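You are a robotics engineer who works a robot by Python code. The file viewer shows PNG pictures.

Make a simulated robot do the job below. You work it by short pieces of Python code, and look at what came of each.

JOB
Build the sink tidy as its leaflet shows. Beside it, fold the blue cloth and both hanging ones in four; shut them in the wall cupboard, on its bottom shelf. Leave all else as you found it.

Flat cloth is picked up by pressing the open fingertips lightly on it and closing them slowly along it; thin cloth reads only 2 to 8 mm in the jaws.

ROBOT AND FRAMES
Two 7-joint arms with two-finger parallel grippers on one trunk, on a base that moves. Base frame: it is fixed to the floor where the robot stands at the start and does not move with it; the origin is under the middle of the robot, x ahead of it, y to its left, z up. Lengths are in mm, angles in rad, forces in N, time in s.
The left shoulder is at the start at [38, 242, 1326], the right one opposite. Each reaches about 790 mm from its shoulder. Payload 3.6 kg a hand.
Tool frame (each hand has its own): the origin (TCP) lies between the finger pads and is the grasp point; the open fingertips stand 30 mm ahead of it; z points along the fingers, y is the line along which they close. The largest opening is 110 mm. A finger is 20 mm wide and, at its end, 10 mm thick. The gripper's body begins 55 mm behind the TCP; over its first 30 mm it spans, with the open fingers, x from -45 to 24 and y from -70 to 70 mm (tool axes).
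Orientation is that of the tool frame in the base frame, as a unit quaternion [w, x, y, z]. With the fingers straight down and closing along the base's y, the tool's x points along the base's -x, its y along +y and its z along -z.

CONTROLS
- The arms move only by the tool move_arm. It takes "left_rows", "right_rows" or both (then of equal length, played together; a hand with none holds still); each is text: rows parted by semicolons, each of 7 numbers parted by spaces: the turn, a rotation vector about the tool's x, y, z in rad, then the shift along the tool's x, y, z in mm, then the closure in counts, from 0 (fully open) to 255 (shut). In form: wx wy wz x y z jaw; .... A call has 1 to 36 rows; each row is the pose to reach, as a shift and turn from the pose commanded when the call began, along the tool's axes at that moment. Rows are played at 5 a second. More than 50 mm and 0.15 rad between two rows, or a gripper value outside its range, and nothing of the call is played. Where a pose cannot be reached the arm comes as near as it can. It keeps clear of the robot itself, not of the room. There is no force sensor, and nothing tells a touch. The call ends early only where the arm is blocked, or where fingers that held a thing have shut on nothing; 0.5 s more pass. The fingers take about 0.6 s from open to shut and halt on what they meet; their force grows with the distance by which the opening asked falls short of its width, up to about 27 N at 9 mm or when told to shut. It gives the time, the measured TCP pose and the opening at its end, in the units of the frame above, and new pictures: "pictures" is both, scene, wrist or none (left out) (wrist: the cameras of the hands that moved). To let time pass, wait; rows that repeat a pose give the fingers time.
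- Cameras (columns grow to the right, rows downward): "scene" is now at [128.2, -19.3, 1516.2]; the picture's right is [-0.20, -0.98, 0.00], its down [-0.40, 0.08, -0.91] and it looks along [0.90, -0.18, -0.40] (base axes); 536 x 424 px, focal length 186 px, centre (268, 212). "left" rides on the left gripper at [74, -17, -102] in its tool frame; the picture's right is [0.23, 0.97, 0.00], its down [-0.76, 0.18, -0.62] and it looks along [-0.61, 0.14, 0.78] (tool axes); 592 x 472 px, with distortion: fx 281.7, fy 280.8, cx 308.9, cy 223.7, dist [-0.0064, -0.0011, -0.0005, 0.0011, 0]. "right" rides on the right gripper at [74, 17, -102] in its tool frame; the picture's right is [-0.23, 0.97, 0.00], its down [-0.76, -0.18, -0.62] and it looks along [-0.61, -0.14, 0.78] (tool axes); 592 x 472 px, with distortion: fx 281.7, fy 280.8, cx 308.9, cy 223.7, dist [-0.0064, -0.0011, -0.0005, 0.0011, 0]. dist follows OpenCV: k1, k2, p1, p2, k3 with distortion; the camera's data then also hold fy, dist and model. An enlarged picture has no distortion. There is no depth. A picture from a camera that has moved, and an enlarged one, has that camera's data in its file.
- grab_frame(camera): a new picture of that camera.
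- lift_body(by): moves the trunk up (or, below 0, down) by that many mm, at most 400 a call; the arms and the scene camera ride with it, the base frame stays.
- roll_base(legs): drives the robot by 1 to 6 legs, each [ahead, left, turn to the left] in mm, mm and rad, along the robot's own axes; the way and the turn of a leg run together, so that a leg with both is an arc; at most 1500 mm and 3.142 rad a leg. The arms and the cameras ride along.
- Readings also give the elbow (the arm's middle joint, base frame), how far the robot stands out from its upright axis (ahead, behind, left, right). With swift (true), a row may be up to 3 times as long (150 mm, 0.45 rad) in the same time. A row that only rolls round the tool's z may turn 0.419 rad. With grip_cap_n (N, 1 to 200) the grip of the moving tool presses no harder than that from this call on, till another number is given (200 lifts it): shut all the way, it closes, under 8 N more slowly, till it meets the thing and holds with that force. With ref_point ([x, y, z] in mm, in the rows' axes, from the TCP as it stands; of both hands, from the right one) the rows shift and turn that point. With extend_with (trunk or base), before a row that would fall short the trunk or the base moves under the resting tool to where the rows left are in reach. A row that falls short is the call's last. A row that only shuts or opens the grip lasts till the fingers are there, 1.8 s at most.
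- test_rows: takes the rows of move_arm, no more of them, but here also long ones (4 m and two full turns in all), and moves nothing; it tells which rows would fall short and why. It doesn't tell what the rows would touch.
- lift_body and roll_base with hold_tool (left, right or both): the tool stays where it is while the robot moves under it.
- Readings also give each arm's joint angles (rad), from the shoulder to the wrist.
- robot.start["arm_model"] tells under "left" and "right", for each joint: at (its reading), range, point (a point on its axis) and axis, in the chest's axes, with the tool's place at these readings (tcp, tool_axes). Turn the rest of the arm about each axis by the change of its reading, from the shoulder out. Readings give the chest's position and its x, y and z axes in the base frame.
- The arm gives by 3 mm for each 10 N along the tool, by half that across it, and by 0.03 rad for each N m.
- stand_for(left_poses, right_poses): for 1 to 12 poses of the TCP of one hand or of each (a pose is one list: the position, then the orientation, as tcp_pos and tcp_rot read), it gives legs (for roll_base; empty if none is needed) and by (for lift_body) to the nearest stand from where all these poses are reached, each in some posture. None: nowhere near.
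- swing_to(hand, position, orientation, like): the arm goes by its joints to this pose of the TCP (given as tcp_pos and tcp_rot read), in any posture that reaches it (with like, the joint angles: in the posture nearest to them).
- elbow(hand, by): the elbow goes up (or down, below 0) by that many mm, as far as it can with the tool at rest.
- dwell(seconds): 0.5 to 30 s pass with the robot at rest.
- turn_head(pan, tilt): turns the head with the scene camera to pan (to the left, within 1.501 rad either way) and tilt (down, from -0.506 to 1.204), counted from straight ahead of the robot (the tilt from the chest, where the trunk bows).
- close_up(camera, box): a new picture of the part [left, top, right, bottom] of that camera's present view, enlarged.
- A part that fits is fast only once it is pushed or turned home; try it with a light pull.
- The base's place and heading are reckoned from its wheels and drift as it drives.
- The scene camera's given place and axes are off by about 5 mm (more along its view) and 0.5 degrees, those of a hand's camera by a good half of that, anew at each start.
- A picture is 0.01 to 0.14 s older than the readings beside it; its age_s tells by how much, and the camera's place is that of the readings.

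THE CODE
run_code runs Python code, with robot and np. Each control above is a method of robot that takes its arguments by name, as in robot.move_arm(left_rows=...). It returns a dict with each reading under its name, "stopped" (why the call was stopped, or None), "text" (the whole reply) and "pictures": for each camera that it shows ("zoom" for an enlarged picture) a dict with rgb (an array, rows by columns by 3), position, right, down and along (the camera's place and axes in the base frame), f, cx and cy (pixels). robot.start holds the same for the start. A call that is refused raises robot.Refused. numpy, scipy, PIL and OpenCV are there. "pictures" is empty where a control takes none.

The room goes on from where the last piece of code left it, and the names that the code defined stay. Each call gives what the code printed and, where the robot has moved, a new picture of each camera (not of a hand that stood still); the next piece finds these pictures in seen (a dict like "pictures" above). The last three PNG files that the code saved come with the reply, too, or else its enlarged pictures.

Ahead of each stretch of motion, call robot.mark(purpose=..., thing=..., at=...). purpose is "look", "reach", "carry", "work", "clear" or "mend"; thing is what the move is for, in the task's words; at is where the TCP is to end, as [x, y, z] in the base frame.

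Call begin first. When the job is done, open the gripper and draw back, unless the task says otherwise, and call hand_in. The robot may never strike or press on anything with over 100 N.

Request:
begin()

```text
The code runs in /workdir/runs/start0.
clock: 0.0
left_tcp_pos: [406.8, 82.2, 1436.1]
left_tcp_rot: [0.003, 0.002, 1.0, -0.002]
left_gripper_width: 110.0
left_joint angles: [2.414, 0.328, -1.733, 1.382, -1.676, 2.269, -2.889]
left_elbow: [256.0, 314.9, 1539.9]
right_tcp_pos: [408.8, -244.7, 1367.9]
right_tcp_rot: [-0.002, 0.003, 1.0, 0.0]
right_gripper_width: 110.0
right_joint angles: [2.532, 0.761, -2.061, 1.714, -1.628, 2.07, -3.009]
right_elbow: [199.0, -437.9, 1510.0]
trunk travel left (down, up): [-440.0, 323.0]
robot x, y, heading: [-0.6, -2.4, -0.001]
stands out: [460.0, 270.0, 380.0, 510.0]
chest position: [19.0, -0.1, 1326.7]
chest axes: [[0.9987, 0.0, -0.0517], [0.0, 1.0, 0.0001], [0.0517, -0.0001, 0.9987]]
head pan, tilt: [-0.201, 0.415]
at 0 s; pictures: scene, right, left
```

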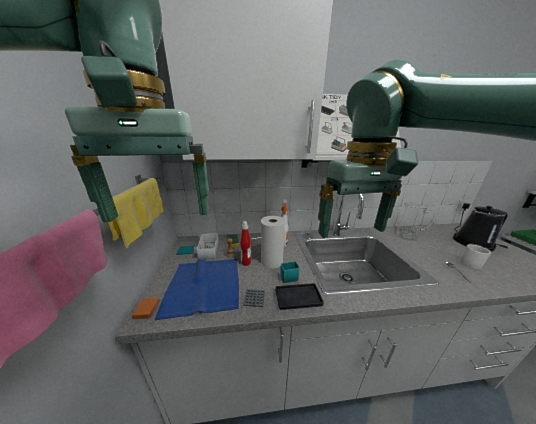

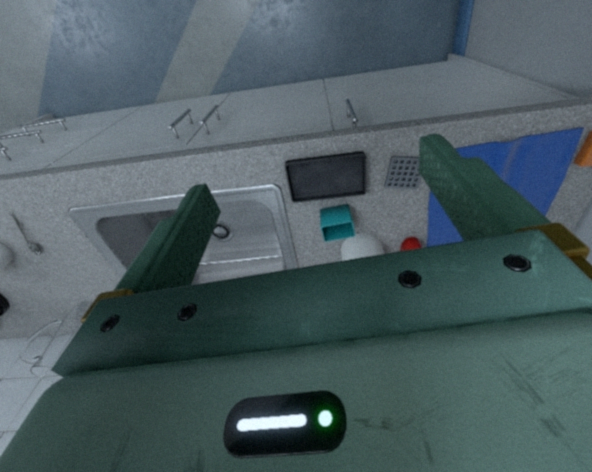

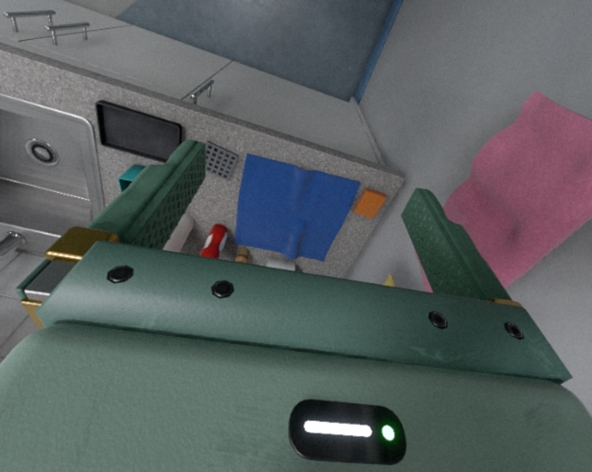

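```python
import numpy as np, cv2
from PIL import Image
def save(p,name):
    Image.fromarray(p['rgb']).save(name)
print(robot.start.keys())
print(robot.start['arm_model'])
r=robot.close_up(camera='scene',box=[300,85,380,165]); save(r['pictures']['zoom'],'a.png'); print(r['text'])
r=robot.close_up(camera='scene',box=[225,235,335,325]); save(r['pictures']['zoom'],'b.png')
r=robot.close_up(camera='scene',box=[120,195,300,335]); save(r['pictures']['zoom'],'c.png')
print({k:(v if k!='rgb' else v.shape) for k,v in r['pictures']['zoom'].items()})
```

```text
dict_keys(['stopped', 'text', 'clock', 'left_tcp_pos', 'left_tcp_rot', 'left_gripper_width', 'left_joint angles', 'left_elbow', 'right_tcp_pos', 'right_tcp_rot', 'right_gripper_width', 'right_joint angles', 'right_elbow', 'trunk travel left (down, up)', 'robot x, y, heading', 'stands out', 'chest position', 'chest axes', 'head pan, tilt', 'pictures', 'arm_model'])
{'left': {'at': [2.41449, 0.32865, -1.73346, 1.38178, -1.67621, 2.26893, -2.88835], 'range': [[-1.15192, 2.96706], [-0.40143, 2.56563], [-2.56563, 2.56563], [0.03491, 2.51327], [-2.86234, 2.86234], [-2.86234, 2.86234], [-3.00197, 3.00197]], 'point': [[19.4, 173.8, 0.2], [19.4, 241.8, 0.2], [78.3, 272.0, 66.4], [225.3, 315.3, 224.7], [282.5, 250.7, 268.3], [369.7, 83.0, 319.4], [372.9, 82.8, 264.5]], 'axis': [[0.0, -1.0, 0.0001], [-0.7474, 0.0001, 0.6644], [-0.6289, -0.3228, -0.7073], [0.7027, 0.1533, -0.6947], [-0.445, 0.8566, -0.2611], [0.1914, 0.8387, 0.5099], [-0.0591, 0.003, 0.9983]], 'slides': [False, False, False, False, False, False, False], 'tcp': [380.9, 82.4, 129.8], 'tool_axes': [[-0.9982, 0.0051, -0.0591], [0.0052, 1.0, -0.0027], [0.0591, -0.003, -0.9983]]}, 'right': {'at': [2.5316, 0.76044, -2.06071, 1.71444, -1.62874, 2.06979, -3.00877], 'range': [[-1.15192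, 2.96706], [-0.40143, 2.56563], [-2.56563, 2.56563], [0.03491, 2.51327], [-2.86234, 2.86234], [-2.86234, 2.86234], [-3.00197, 3.00197]], 'point': [[19.4, -173.6, 0.3], [19.4, -241.6, 0.3], [58.3, -306.1, 55.9], [170.3, -438.0, 192.3], [246.8, -387.8, 223.5], [377.4, -244.6, 251.2], [380.1, -244.5, 196.3]], 'axis': [[0.0, -1.0, 0.0001], [0.8199, -0.0001, -0.5725], [0.4148, -0.6892, 0.5941], [-0.5378, 0.341, 0.771], [0.667, 0.7314, 0.1418], [-0.0851, 0.8592, -0.5045], [0.0489, 0.0005, -0.9988]], 'slides': [False, False, False, False, False, False, False], 'tcp': [386.7, -244.5, 61.5], 'tool_axes': [[-0.9988, 0.0059, -0.0489], [0.0058, 1.0, 0.0008], [0.0489, 0.0005, -0.9988]]}}
5.30 times; it has an f, cx and cy of its own
{'position': array([ 128.2,  -19.3, 1516.2]), 'right': array([-0.1999, -0.9798,  0.    ]), 'down': array([-0.3958,  0.0807, -0.9148]), 'along': array([ 0.8963, -0.1828, -0.4039]), 'f': 552.6, 'cx': 440.7, 'cy': 54.2, 'age_s': 0.042, 'rgb': (424, 536, 3)}
at 0 s; pictures: a.png, b.png, c.png
```

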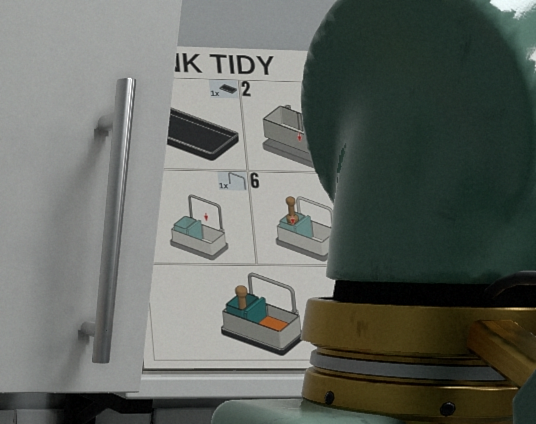

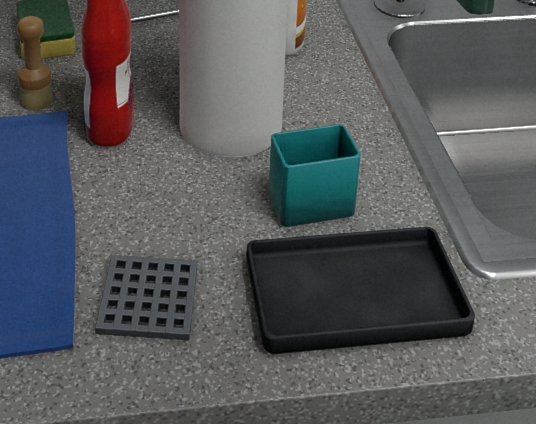

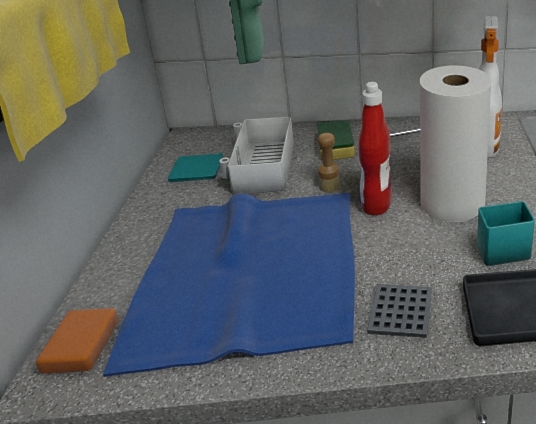

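```python
from scipy.spatial.transform import Rotation as Rot
np.set_printoptions(precision=1,suppress=True,linewidth=150)
def ray(p,u,v):
    if 'dist' in p and p['dist'] is not None and np.any(np.array(p['dist'])!=0):
        K=np.array([[p['f'],0,p['cx']],[0,p.get('fy',p['f']),p['cy']],[0,0,1.]])
        x,y=cv2.undistortPoints(np.array([[[u,v]]],float),K,np.array(p['dist'],float))[0,0]
    else:
        x,y=(u-p['cx'])/p['f'],(v-p['cy'])/p.get('fy',p['f'])
    d=np.array(p['along'])+x*np.array(p['right'])+y*np.array(p['down'])
    return np.array(p['position'],float),d/np.linalg.norm(d)
def onp(p,u,v,val,ax=2):
    o,d=ray(p,u,v); return o+d*(val-o[ax])/d[ax]
def tri(*obs):
    A=np.zeros((3,3));b=np.zeros(3);R=[]
    for p,u,v in obs:
        o,d=ray(p,u,v);M=np.eye(3)-np.outer(d,d);A+=M;b+=M@o;R.append((o,M))
    X=np.linalg.solve(A,b)
    return X,np.array([np.linalg.norm(M@(X-o)) for o,M in R])
def proj(p,X):
    d=np.array(X,float)-p['position'];z=d@p['along']
    return np.array([p['cx']+p['f']*(d@p['right'])/z,p['cy']+p.get('fy',p['f'])*(d@p['down'])/z])
Z={}
def cu(cam,box,name):
    r=robot.close_up(camera=cam,box=list(box));p=r['pictures']['zoom'];Z[name]=p;save(p,name+'.png');return p
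S0=robot.start['pictures']
print({k:(v if k!='rgb' else v.shape) for k,v in S0['left'].items()})
cu('left',[190,130,400,290],'l0')
cu('right',[270,120,450,260],'r0')
cu('scene',[120,195,300,335],'s0')
```

```text
{'position': array([ 331.5,   65.5, 1538. ]), 'right': array([-0.2,  1. , -0. ]), 'down': array([0.8, 0.2, 0.6]), 'along': array([ 0.6,  0.1, -0.8]), 'f': 281.7, 'cx': 308.9, 'cy': 223.7, 'fy': 280.8, 'dist': array([-0., -0., -0.,  0.,  0.]), 'model': 'radial', 'age_s': 0.049, 'rgb': (472, 592, 3)}
at 0 s; pictures: l0.png, r0.png, s0.png
```

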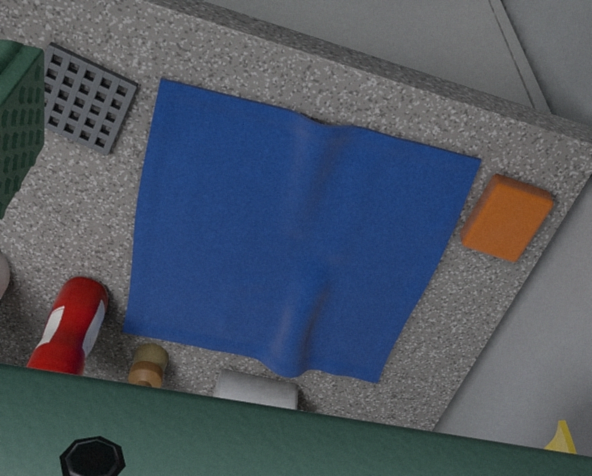

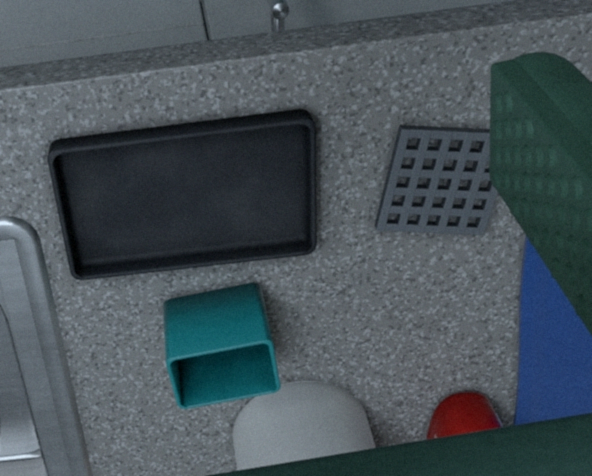

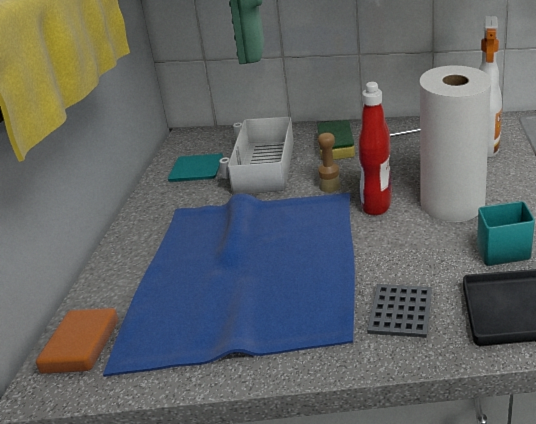

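```python
np.set_printoptions(precision=3)
l,s,r_=Z['l0'],Z['s0'],Z['r0']
for a,b in [((161,78),(353,342)),((481,158),(104,375)),((379,382),(175,209)),((125,332),(349,194))]:
    print(tri((l,*a),(s,*b)))
print(tri((l,138,87),(s,368,330),(r_,535,128))) 
print(tri((l,52,43),(s,427,333),(r_,400,127))) 
print(tri((l,110,153),(s,376,286))) 
```

```text
(array([663.578, -14.837, 869.244]), array([7.424, 7.424]))
(array([680.074, 295.133, 865.074]), array([7.212, 7.212]))
(array([1000.169,  279.102,  867.561]), array([8.801, 8.801]))
(array([985.034, -26.41 , 866.876]), array([9.225, 9.225]))
(array([654.872, -30.591, 902.295]), array([9.279, 7.327, 3.396]))
(array([ 645.475, -109.596,  881.846]), array([5.823, 4.415, 2.054]))
(array([746.984, -53.956, 875.997]), array([8.047, 8.047]))
at 0 s; pictures: none, as the robot has not moved
```

```python
robot.mark(purpose='look',thing='hanging cloths',at=[407,82,1436])
r=robot.turn_head(pan=0.75,tilt=0.35);H1=r['pictures']['scene'];print(r['text'])
im=cv2.resize(H1['rgb'],None,fx=2,fy=2,interpolation=cv2.INTER_CUBIC);Image.fromarray(im).save('a.png')
```

```text
clock: 1.6
left_tcp_pos: [406.8, 82.1, 1436.1]
left_tcp_rot: [0.003, 0.002, 1.0, -0.002]
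left_gripper_width: 110.0
left_joint angles: [2.414, 0.328, -1.733, 1.382, -1.676, 2.269, -2.889]
left_elbow: [256.0, 314.9, 1539.9]
right_tcp_pos: [408.8, -244.7, 1367.8]
right_tcp_rot: [-0.002, 0.003, 1.0, 0.0]
right_gripper_width: 110.0
right_joint angles: [2.532, 0.761, -2.061, 1.714, -1.628, 2.07, -3.009]
right_elbow: [199.0, -437.9, 1510.0]
trunk travel left (down, up): [-440.0, 323.0]
robot x, y, heading: [-0.6, -2.4, -0.001]
stands out: [460.0, 270.0, 380.0, 510.0]
chest position: [19.0, -0.1, 1326.7]
chest axes: [[0.9987, 0.0, -0.0517], [0.0, 1.0, 0.0001], [0.0517, -0.0001, 0.9987]]
head pan, tilt: [0.75, 0.351]
at 2 s; pictures: scene, a.png
```

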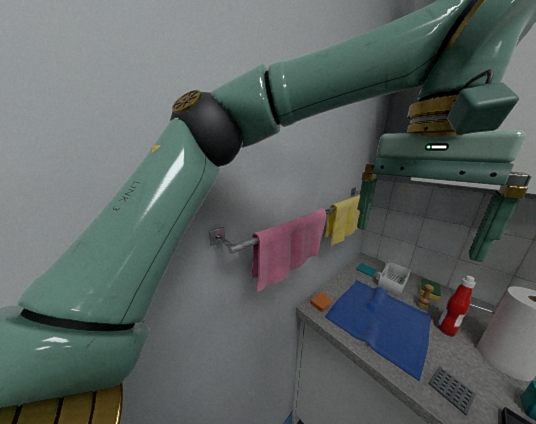

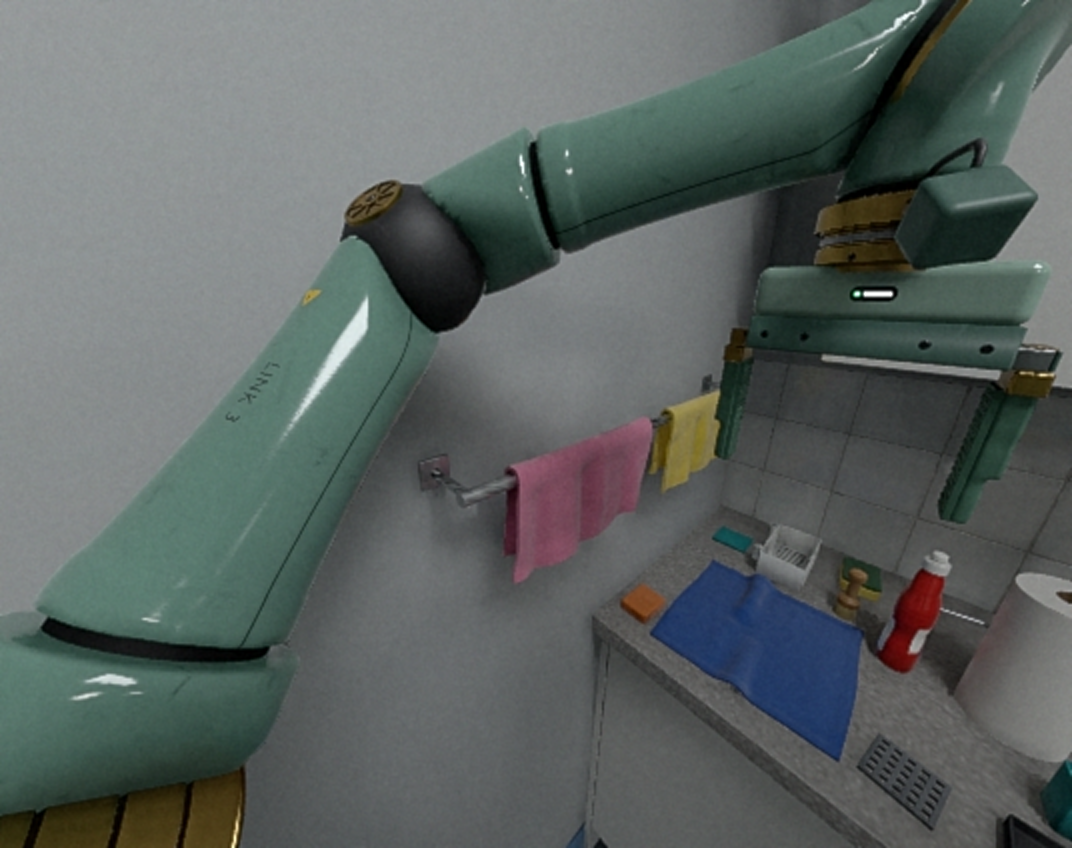

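```python
cu('scene',[200,200,335,305],'h1')
cu('scene',[300,175,390,255],'h2')
cu('scene',[335,250,455,345],'h3')
print(H1['position'])
```

```text
[ 105.    65.6 1522.4]
at 2 s; pictures: h1.png, h2.png, h3.png
```

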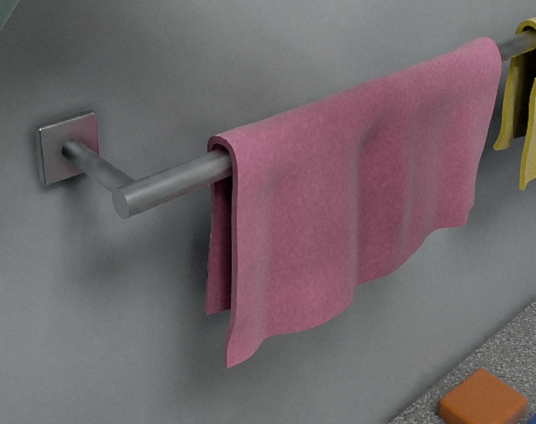

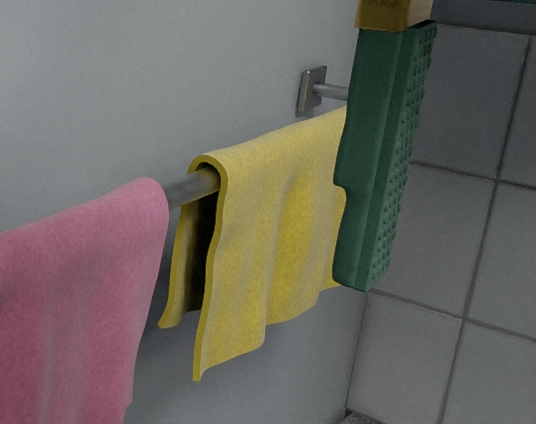

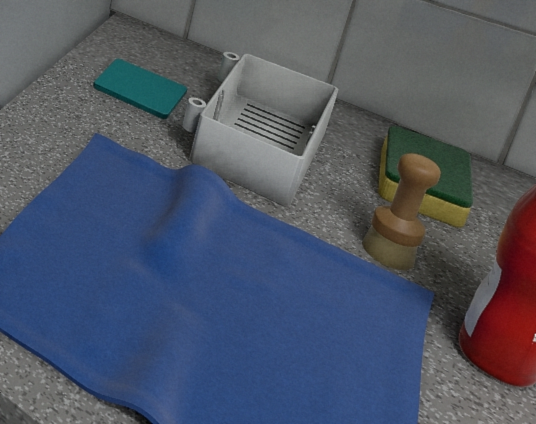

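```python
robot.mark(purpose='look',thing='leaflet',at=[508,-545,1368])
r=robot.turn_head(pan=-0.25,tilt=0.25)
r=robot.roll_base(legs=[[100,-300,0]]);H2=r['pictures']['scene'];print(r['text'])
ST=r
im=cv2.resize(H2['rgb'],None,fx=2,fy=2,interpolation=cv2.INTER_CUBIC);Image.fromarray(im).save('a.png')
```

```text
clock: 6.1
left_tcp_pos: [507.2, -215.8, 1436.2]
left_tcp_rot: [0.003, 0.005, 1.0, -0.002]
left_gripper_width: 110.0
left_joint angles: [2.414, 0.33, -1.733, 1.382, -1.676, 2.269, -2.889]
left_elbow: [358.0, 17.1, 1540.3]
right_tcp_pos: [507.9, -542.9, 1367.9]
right_tcp_rot: [-0.002, 0.005, 1.0, 0.0]
right_gripper_width: 110.0
right_joint angles: [2.532, 0.761, -2.061, 1.716, -1.628, 2.07, -3.009]
right_elbow: [296.9, -735.9, 1509.9]
trunk travel left (down, up): [-440.0, 323.0]
robot x, y, heading: [98.6, -295.6, -0.004]
stands out: [460.0, 320.0, 380.0, 510.0]
chest position: [119.1, -296.6, 1326.7]
chest axes: [[0.9987, -0.0047, -0.0515], [0.0046, 1.0, -0.0004], [0.0515, 0.0002, 0.9987]]
head pan, tilt: [-0.25, 0.25]
at 6 s; pictures: scene, right, left, a.png
```

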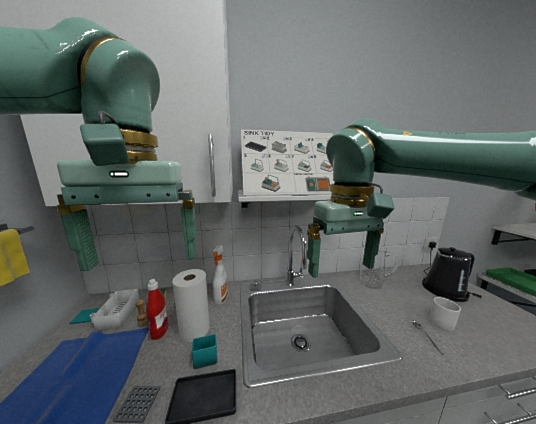

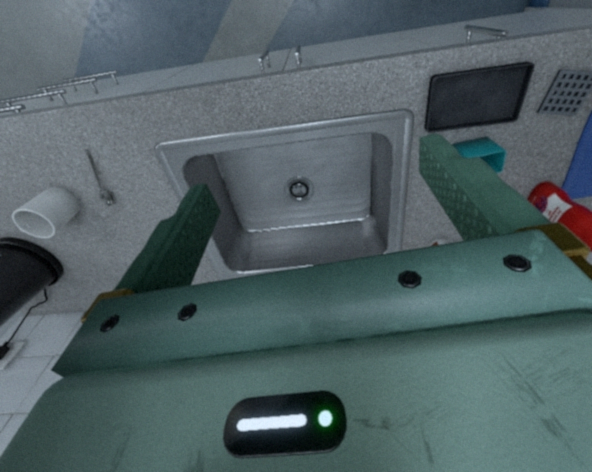

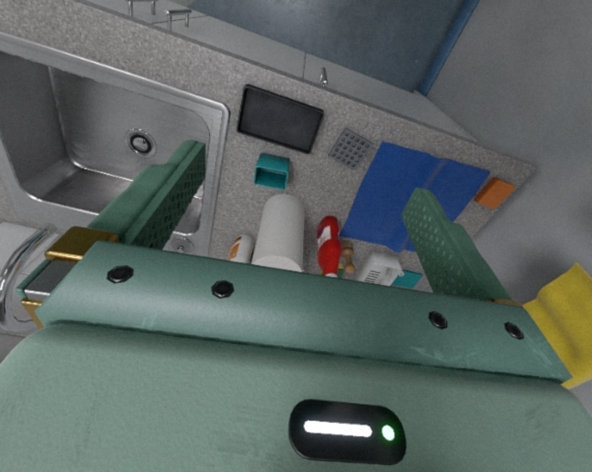

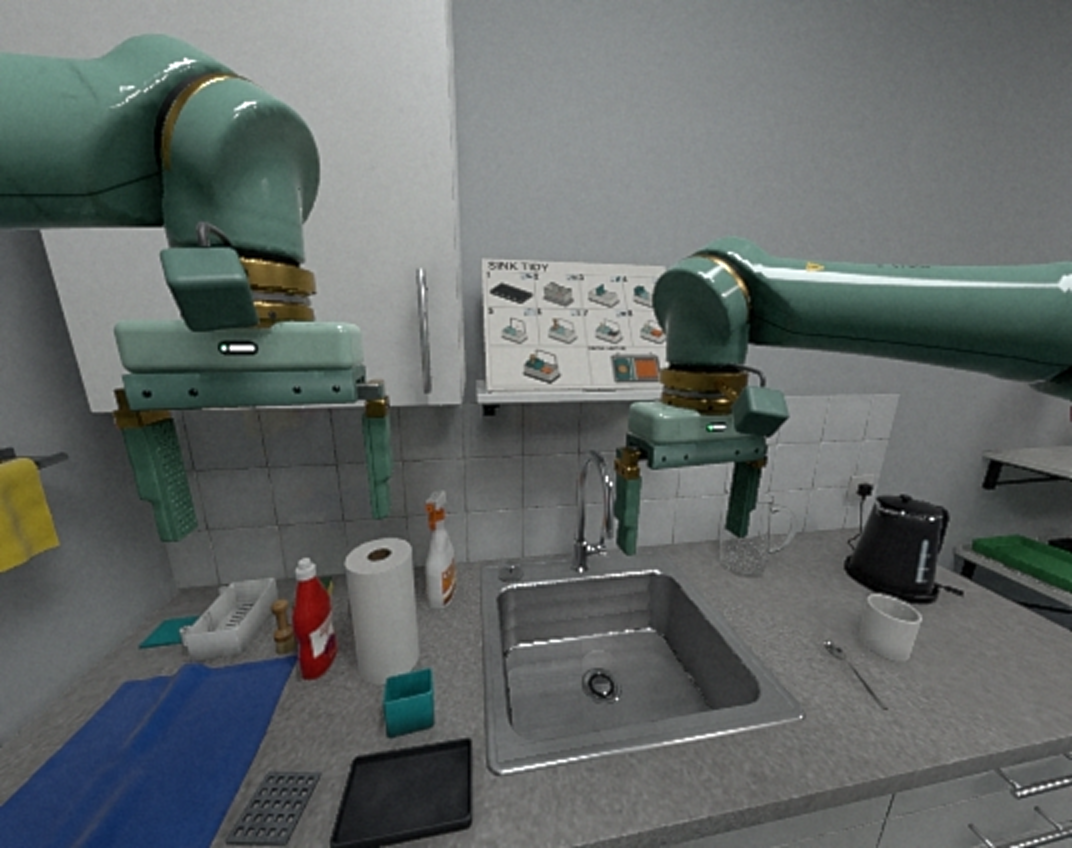

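```python
W2={k:seen[k] for k in seen}
def big(p,name,f=2):
    Image.fromarray(cv2.resize(p['rgb'],None,fx=f,fy=f,interpolation=cv2.INTER_CUBIC)).save(name+'.png')
big(cu('scene',[238,124,338,200],'a'),'a')
big(cu('scene',[238,128,290,176],'b'),'b')
big(cu('scene',[285,130,340,195],'c'),'c')
```

```text
at 6 s; pictures: a.png, b.png, c.png
```

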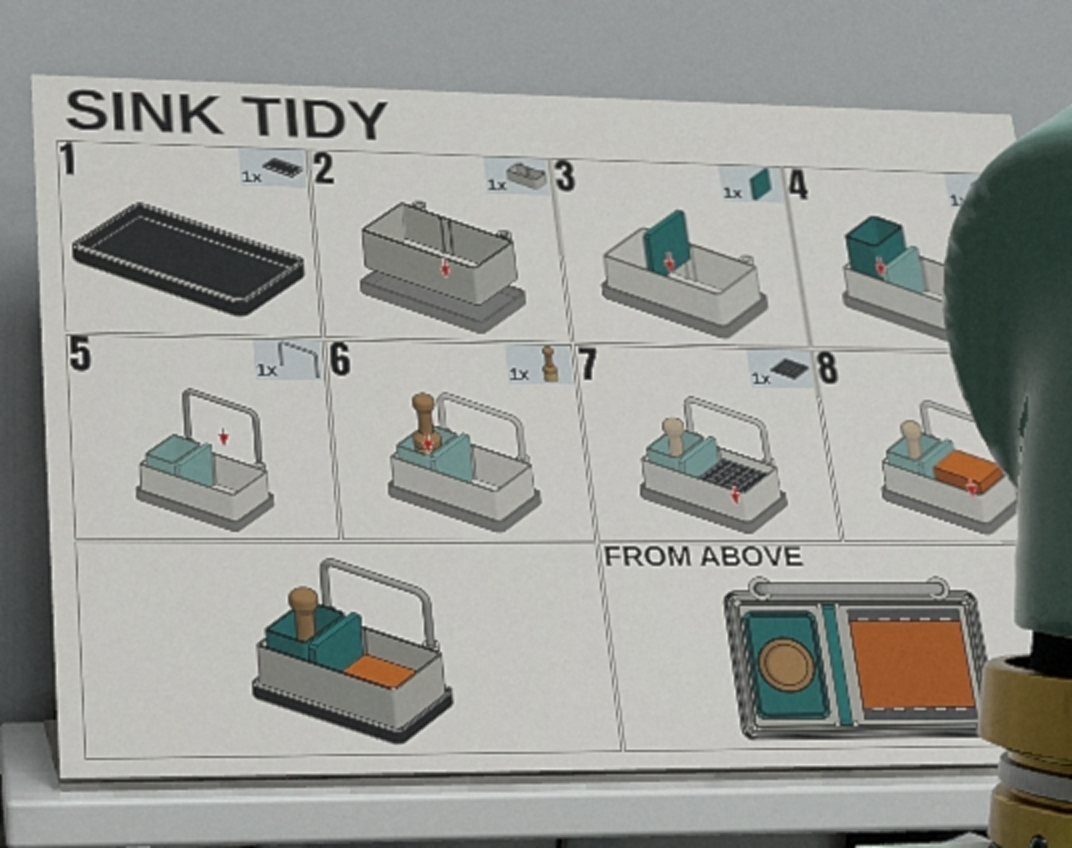

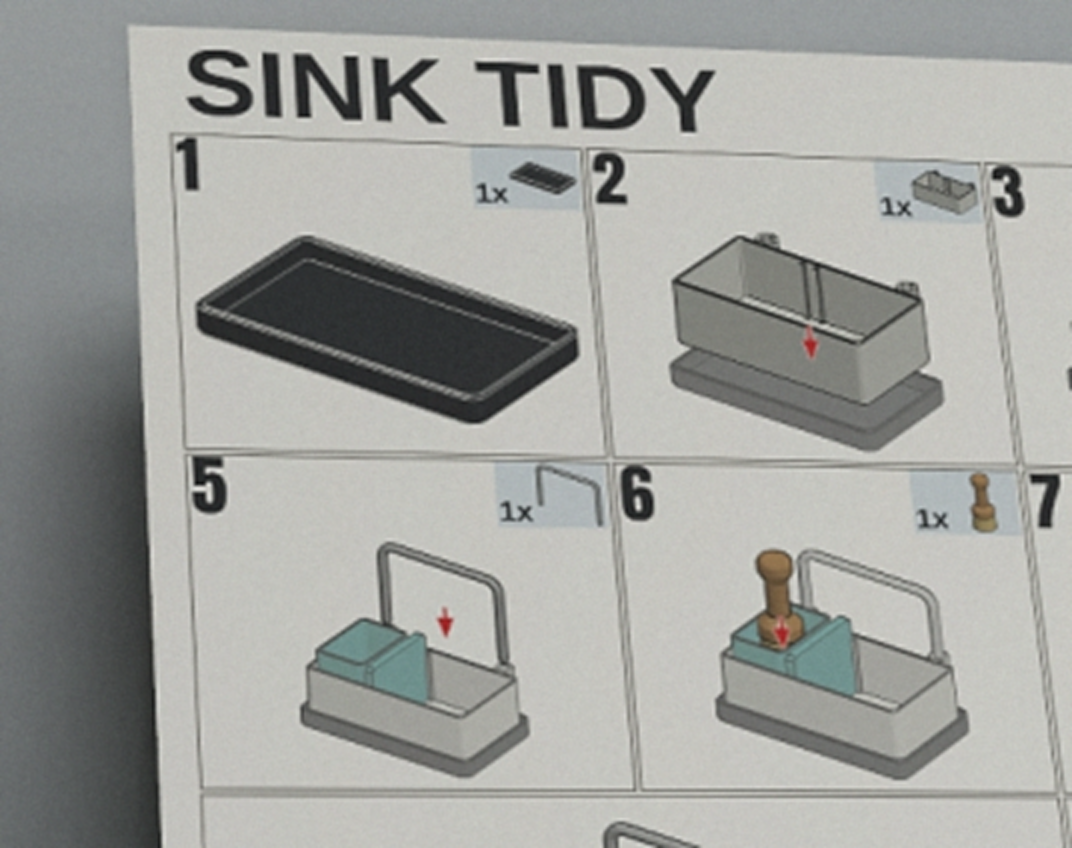

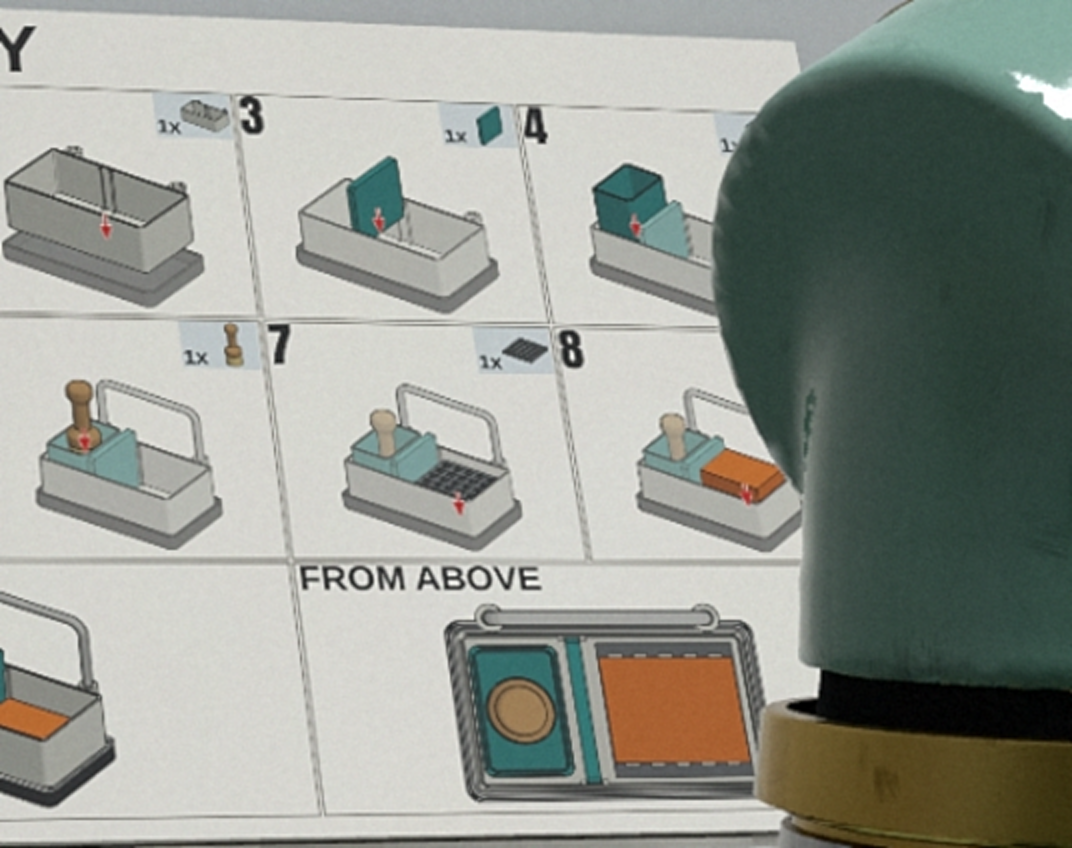

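```python
big(cu('scene',[60,270,170,350],'p1'),'a')
big(cu('scene',[140,235,250,345],'p2'),'b')
big(cu('scene',[105,325,245,424],'p3'),'c')
```

```text
at 6 s; pictures: b.png, p3.png, c.png
```

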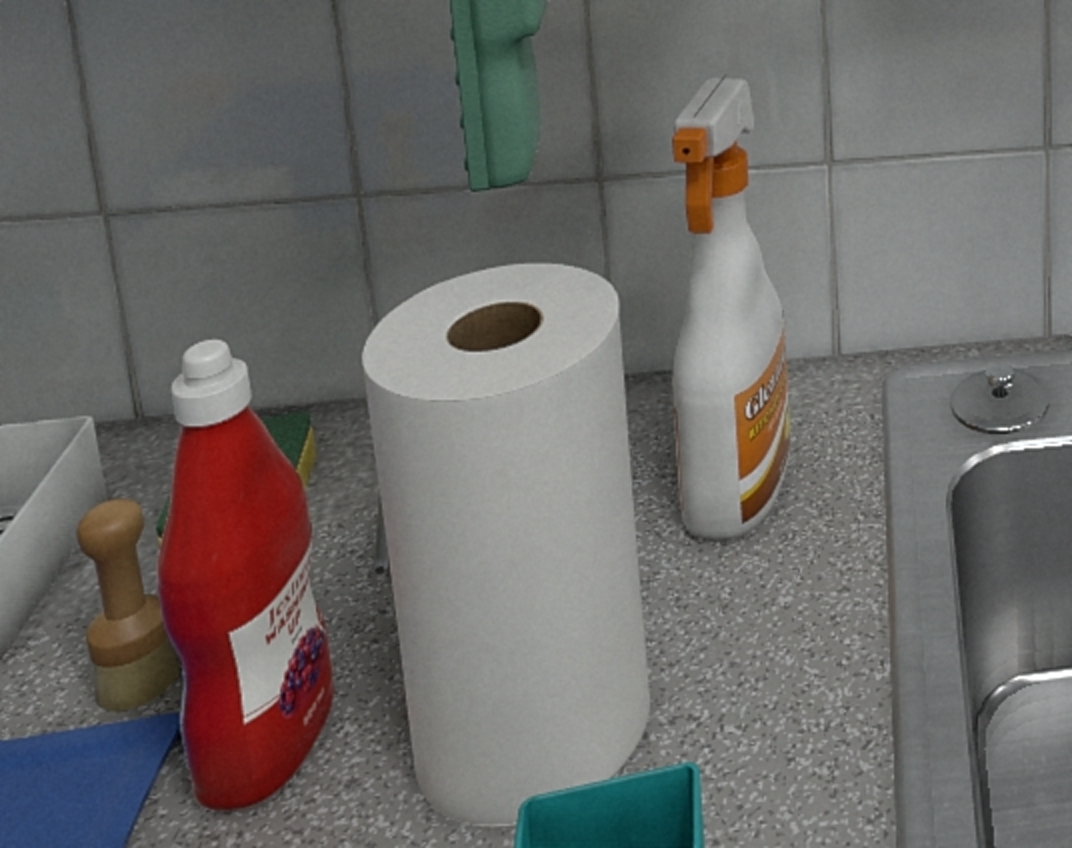

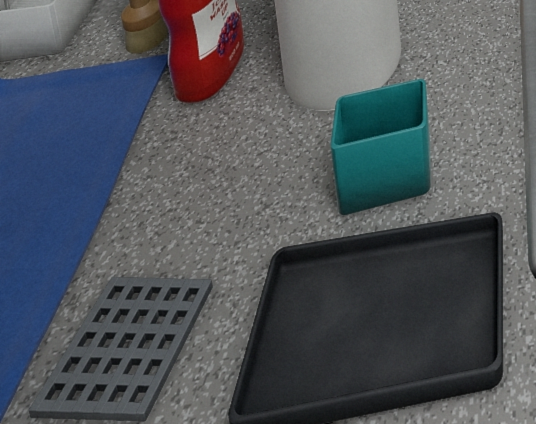

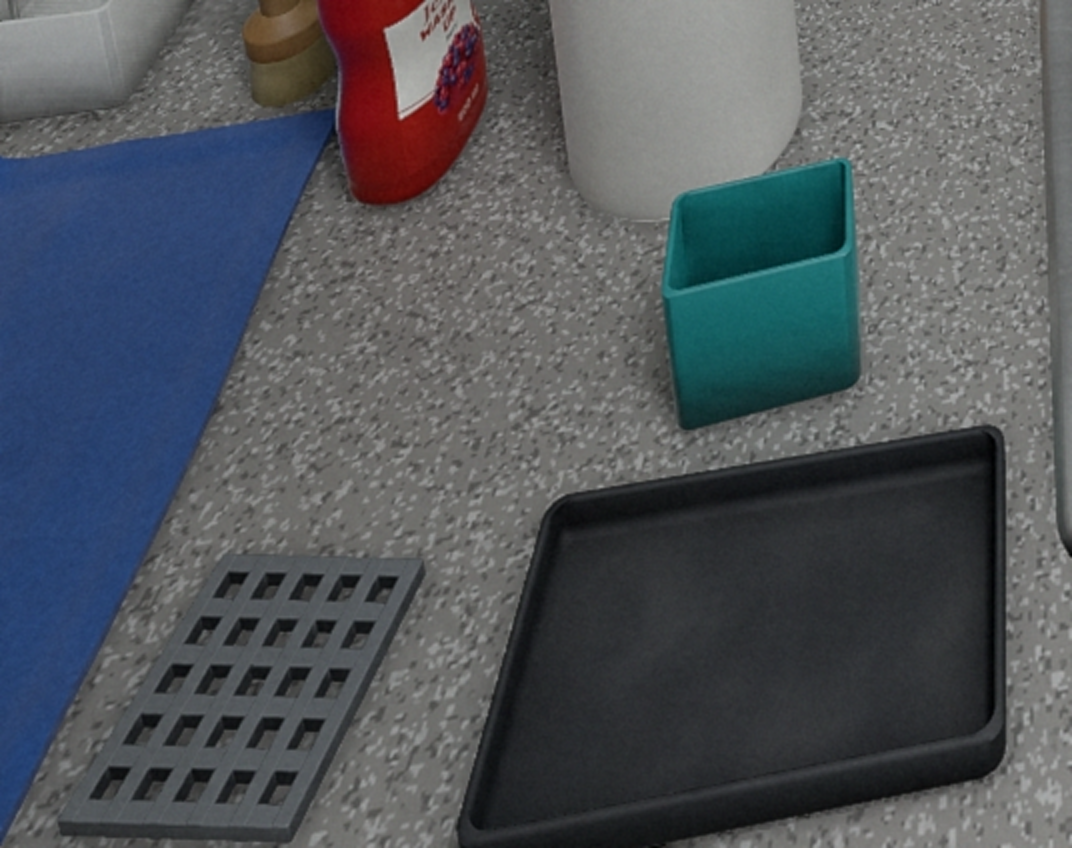

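View /workdir/runs/start0/a.png

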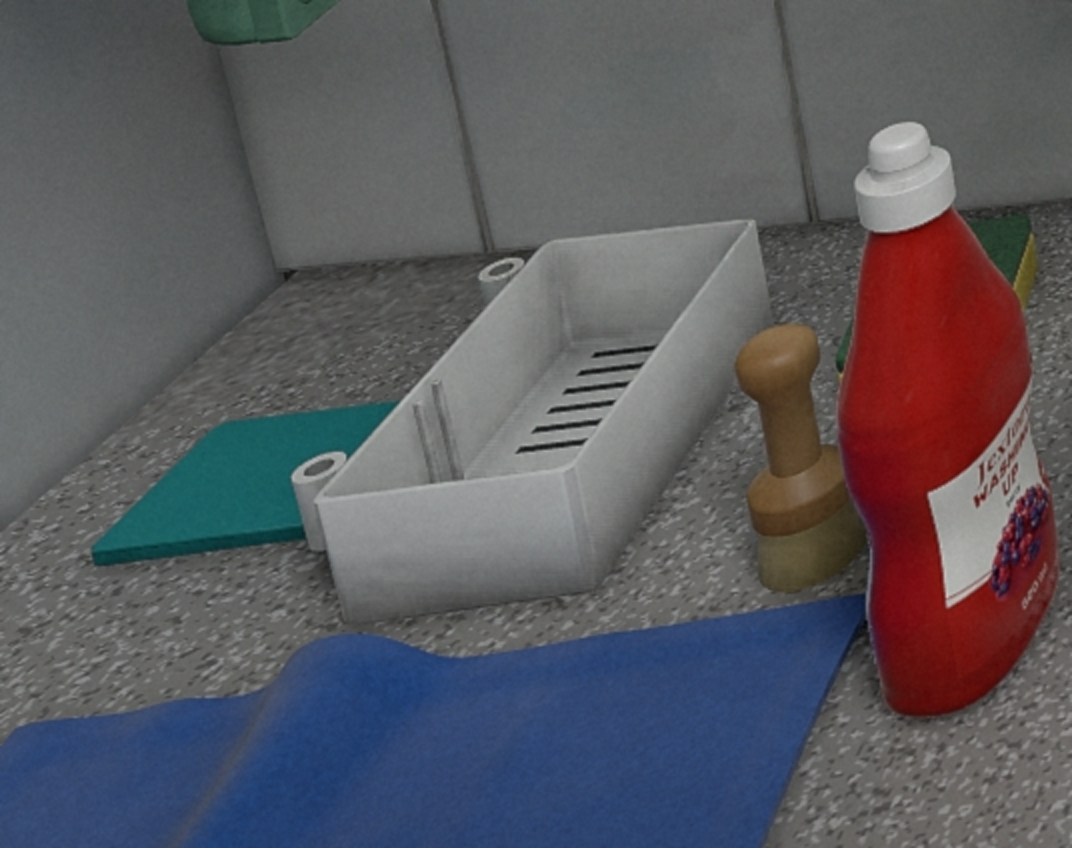

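```python
np.set_printoptions(precision=1)
s,p1,p2,p3,h3=Z['s0'],Z['p1'],Z['p2'],Z['p3'],Z['h3']
def T(name,*o): 
    X,e=tri(*o);print(name,X,e);return X
T('cloth FR',(s,349,194),(p3,334/2,110/2),(h3,433,293))
T('cloth FL',(s,175,209),(p1,15/2,728/2),(h3,98,133))
T('grid NL top',(s,368,330),(p3,61/2,822/2))
T('grid NR top',(s,427,333),(p3,292/2,826/2))
T('grid FL',(s,376,285),(p3,225/2,554/2))
T('grid FR',(s,432,287),(p3,423/2,559/2))
T('basket NL',(s,229,167),(p1,320/2,497/2),(h3,202,114))
T('basket NR',(s,283,164),(p1,574/2,468/2),(h3,302,158))
T('basket FR',(s,291,117),(p1,753/2,221/2),(h3,338,88))
T('basket FL',(s,245,120),(p1,545/2,241/2),(h3,246,54))
T('sock N',(s,224,160),(p1,320/2,467/2),(h3,197,102))
T('sock F',(s,237,125),(p1,501/2,269/2),(h3,231,56))
T('div NL',(s,168,180),(p1,93/2,550/2),(h3,94,83))
T('corner',(s,170,128),(p1,285/2,272/2),(h3,111,12))
T('brush top',(s,326,138),(p1,779/2,355/2),(h3,419,170))
T('bottle top',(s,372,85),(p1,899/2,135/2))
T('roll top',(s,455,80),(p2,495/2,326/2))
T('spray nozzle',(s,491,45),(p2,686/2,151/2))
T('cup NL',(s,490,232),(p3,668/2,295/2))
T('cup FL',(s,479,208),(p3,679/2,195/2))
T('cup FR',(s,525,202),(p3,848/2,160/2))
T('tray FL',(s,464,276),(p3,553/2,498/2))
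for n,(u,v) in dict(h1=(390,135),h2=(420,130)).items(): print(n,onp(s,u,v,872))
print(onp(p2,381/2,570/2,872),onp(p2,381/2,515/2,872))
# cupboard
s00=S0['scene']
T('handle top',(s00,314,100),(H2,210.5,134.5))
T('handle bot',(s00,309,153),(H2,213.5,196))
T('cupboard BR',(s00,316,159),(H2,231,202))
print(onp(H2,45,206,900,0))
```

```text
cloth FR [898.8 -24.1 926.3] [5.1 3.4 5.5]
cloth FL [906.1 248.3 931.8] [7.  3.6 7.5]
grid NL top [632.  -28.9 917.8] [0.4 0.4]
grid NR top [ 613.2 -101.   916.8] [0.7 0.7]
grid FL [709.  -45.7 911.3] [0.1 0.1]
grid FR [ 684.3 -120.5  917.1] [0.1 0.1]
basket NL [943.  166.9 977. ] [4.6 4.1 5.7]
basket NR [939.   81.9 974.6] [3.5 3.7 4.2]
basket FR [1087.6   73.7  976.7] [4.5 3.6 6.2]
basket FL [1089.6  157.9  978.8] [4.7 4.9 7.4]
sock N [960.1 176.  978.3] [5.7 3.4 6.9]
sock F [1077.3  170.1  976.5] [5.7 4.3 7.5]
div NL [997.4 281.8 927.2] [5.4 4.9 7.4]
corner [1188.2  322.7  919.1] [ 6.6  5.2 10.3]
brush top [ 939.3    6.3 1011.5] [5.6 2.8 7. ]
bottle top [ 894.2  -67.1 1130.2] [1.4 1.4]
roll top [ 876.5 -194.4 1133.7] [0.4 0.4]
spray nozzle [ 985.8 -281.9 1149.2] [9. 9.]
cup NL [ 714.7 -208.7  974.7] [2.8 2.8]
cup FL [ 762.9 -206.7  975.5] [0.4 0.4]
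cup FR [ 759.6 -277.1  978. ] [0.6 0.6]
tray FL [ 686.7 -165.9  926.2] [0.5 0.5]
h1 [1154.7 -116.5  872. ]
h2 [1161.9 -183.6  872. ]
[1049.6  -80.3  872. ] [1100.8  -70.   872. ]
handle top [ 782.7 -305.4 1607.7] [2.2 2.2]
handle bot [ 779.2 -301.9 1442.6] [1.7 1.7]
cupboard BR [ 824.4 -352.9 1414. ] [1.5 1.5]
[ 900.   173.5 1415.2]
at 6 s; pictures: none, as the robot has not moved
```

```python
for uv in [(116,336),(200,328),(300,319),(400,309),(530,295)]: print(onp(s00,*uv,912))
print('left edge');
for uv in [(0,398),(80,268),(170,128)]: print(onp(s,*uv,912))
print('back');
for uv in [(170,128),(300,121),(520,112)]: print(onp(s,*uv,912))
h1,h2=Z['h1'],Z['h2']
T('yellow near front corner',(s,20,161),(h2,197,380))
T('yellow far bracket',(s00,138,179),(h2,313,90))
T('pink far top',(s00,92,211),(h2,152,180))
for k in ('left','right'): print(k,ST[k+'_tcp_pos'])
# plane rectification
def ortho(p,x0,x1,y0,y1,z,res=0.5):
    xs=np.arange(x1,x0,-res);ys=np.arange(y1,y0,-res)
    X,Y=np.meshgrid(xs,ys,indexing='ij');D=np.stack([X,Y,np.full_like(X,z)],-1)-p['position']
    zz=D@p['along'];a=(D@p['right'])/zz;b=(D@p['down'])/zz
    if 'dist' in p:
        k1,k2,p1_,p2_,k3=p['dist'];r2=a*a+b*b;f=1+k1*r2+k2*r2*r2
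        a,b=a*f+2*p1_*a*b+p2_*(r2+2*a*a),b*f+p1_*(r2+2*b*b)+2*p2_*a*b
    u=p['cx']+p['f']*a;v=p['cy']+p.get('fy',p['f'])*b
    u[zz<=0]=-1
    return cv2.remap(p['rgb'],u.astype('f4'),v.astype('f4'),cv2.INTER_CUBIC)
def grid(im,x0,x1,y0,y1,res,step=50):
    im=im.copy();ov=im.copy()
    for x in range(int(np.ceil(x0/step)*step),int(x1)+1,step):
        v=int(round((x1-x)/res));cv2.line(ov,(0,v),(im.shape[1],v),(255,255,0),1);cv2.putText(im,str(x),(2,v-2),0,0.4,(255,255,0),1);cv2.putText(ov,str(x),(2,v-2),0,0.4,(255,255,0),1)
    for y in range(int(np.ceil(y0/step)*step),int(y1)+1,step):
        u=int(round((y1-y)/res));cv2.line(ov,(u,0),(u,im.shape[0]),(255,255,0),1);cv2.putText(im,str(y),(u+2,12),0,0.4,(255,255,0),1);cv2.putText(ov,str(y),(u+2,12),0,0.4,(255,255,0),1)
    return cv2.addWeighted(im,0.65,ov,0.35,0)
def og(p,x0,x1,y0,y1,z,res,name,step=50):
    im=grid(ortho(p,x0,x1,y0,y1,z,res),x0,x1,y0,y1,res,step);Image.fromarray(im).save(name+'.png');return im
og(s,520,1250,-350,450,912,0.8,'a');
og(W2['left'],520,1250,-450,450,912,0.9,'b');
```

```text
[601.7 381.6 912. ]
[575.4 121.  912. ]
[ 539.3 -217.3  912. ]
[ 503.1 -593.   912. ]
[  453.1 -1156.2   912. ]
left edge
[630.8 383.6 912. ]
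[824.7 369.7 912. ]
[1209.4  334.4  912. ]
back
[1209.4  334.4  912. ]
[1184.4   70.5  912. ]
[1127.4 -400.2  912. ]
yellow near front corner [ 593.1  258.2 1235.5] [2.6 2.6]
yellow far bracket [ 857.5  304.6 1351.2] [5.9 5.9]
pink far top [ 587.1  295.6 1346.7] [1.2 1.2]
left [507.2, -215.8, 1436.2]
right [507.9, -542.9, 1367.9]
at 6 s; pictures: a.png, b.png
```

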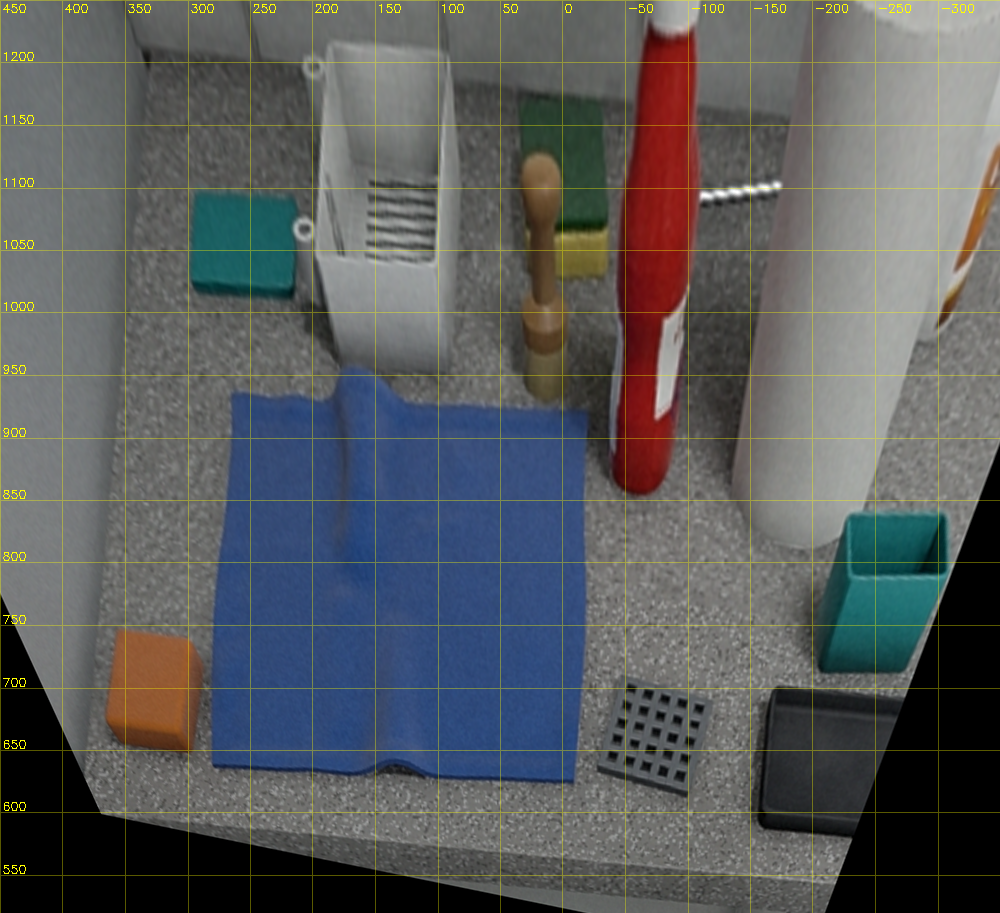

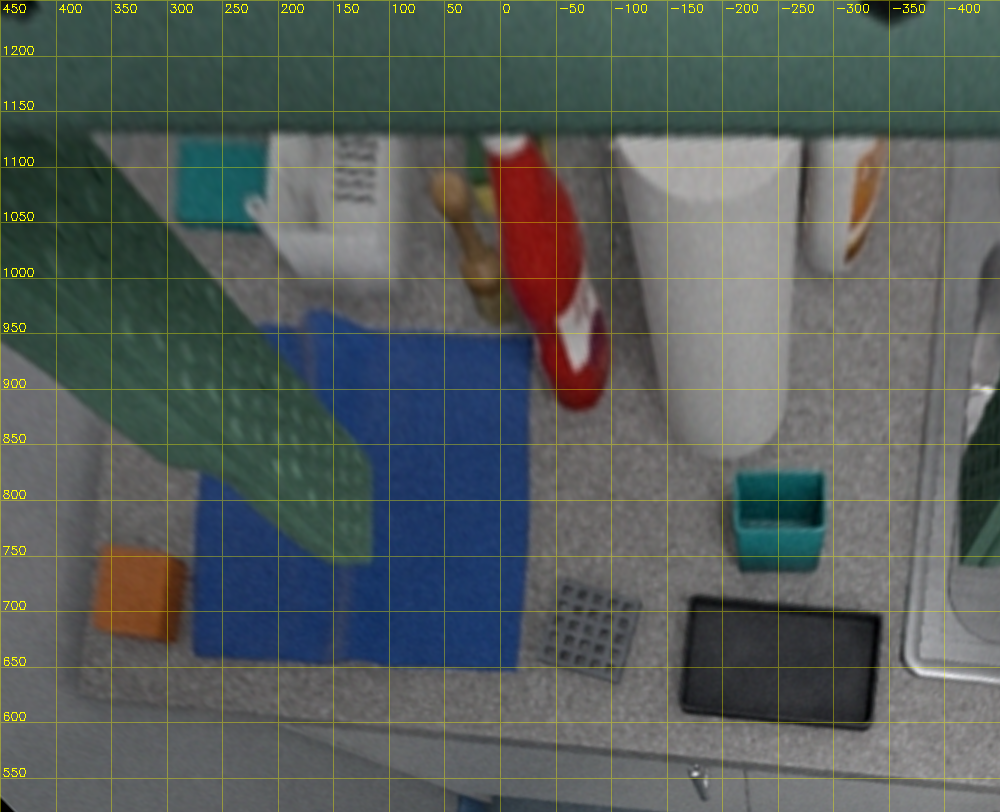

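```python
RD=Rot.from_quat([0,1,0,0])
def ori(yaw=0,pitch=0,roll=0):
    # yaw about base z, fingers tipped forward by pitch, then roll about the tool z (deg)
    return Rot.from_euler('z',yaw,degrees=True)*Rot.from_euler('y',-pitch,degrees=True)*RD*Rot.from_euler('z',roll,degrees=True)
def q(R): x,y,z,w=R.as_quat();return [float(w),float(x),float(y),float(z)]
def Rq(a): return Rot.from_quat([a[1],a[2],a[3],a[0]])
def P7(p,R): return [float(v) for v in p]+q(R)
print(ori(0,30).as_matrix())
for pit in (0,20,40):
    print(pit,robot.stand_for(left_poses=[P7([1020,125,950],ori(-5,pit))])['text'])
    print(pit,robot.stand_for(right_poses=[P7([1090,-130,930],ori(-5,pit))])['text'])
cu('left',[230,70,400,230],'l2a');cu('left',[330,130,520,290],'l2b');cu('right',[410,40,592,200],'r2a');cu('right',[20,70,200,250],'r2b')
cu('scene',[235,275,410,400],'p4');cu('scene',[380,270,500,380],'p5');cu('scene',[0,320,140,424],'p6');
```

```text
[[-0.9  0.   0.5]
 [ 0.   1.   0. ]
 [-0.5  0.  -0.9]]
0 legs: [[225.0, 225.0, 0.0], [0.0, 0.0, -0.524]]
by: -200.0
0 legs: [[225.0, 150.0, 0.0], [0.0, 0.0, 1.047]]
by: -300.0
20 legs: [[225.0, 150.0, 0.0], [0.0, 0.0, -0.262]]
by: -200.0
20 legs: [[225.0, 150.0, 0.0], [0.0, 0.0, 1.047]]
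by: -100.0
40 legs: [[225.0, 150.0, 0.0]]
by: -200.0
40 legs: [[225.0, 150.0, 0.0], [0.0, 0.0, 0.524]]
by: -200.0
at 6 s; pictures: scene, p4.png, p5.png, p6.png
```

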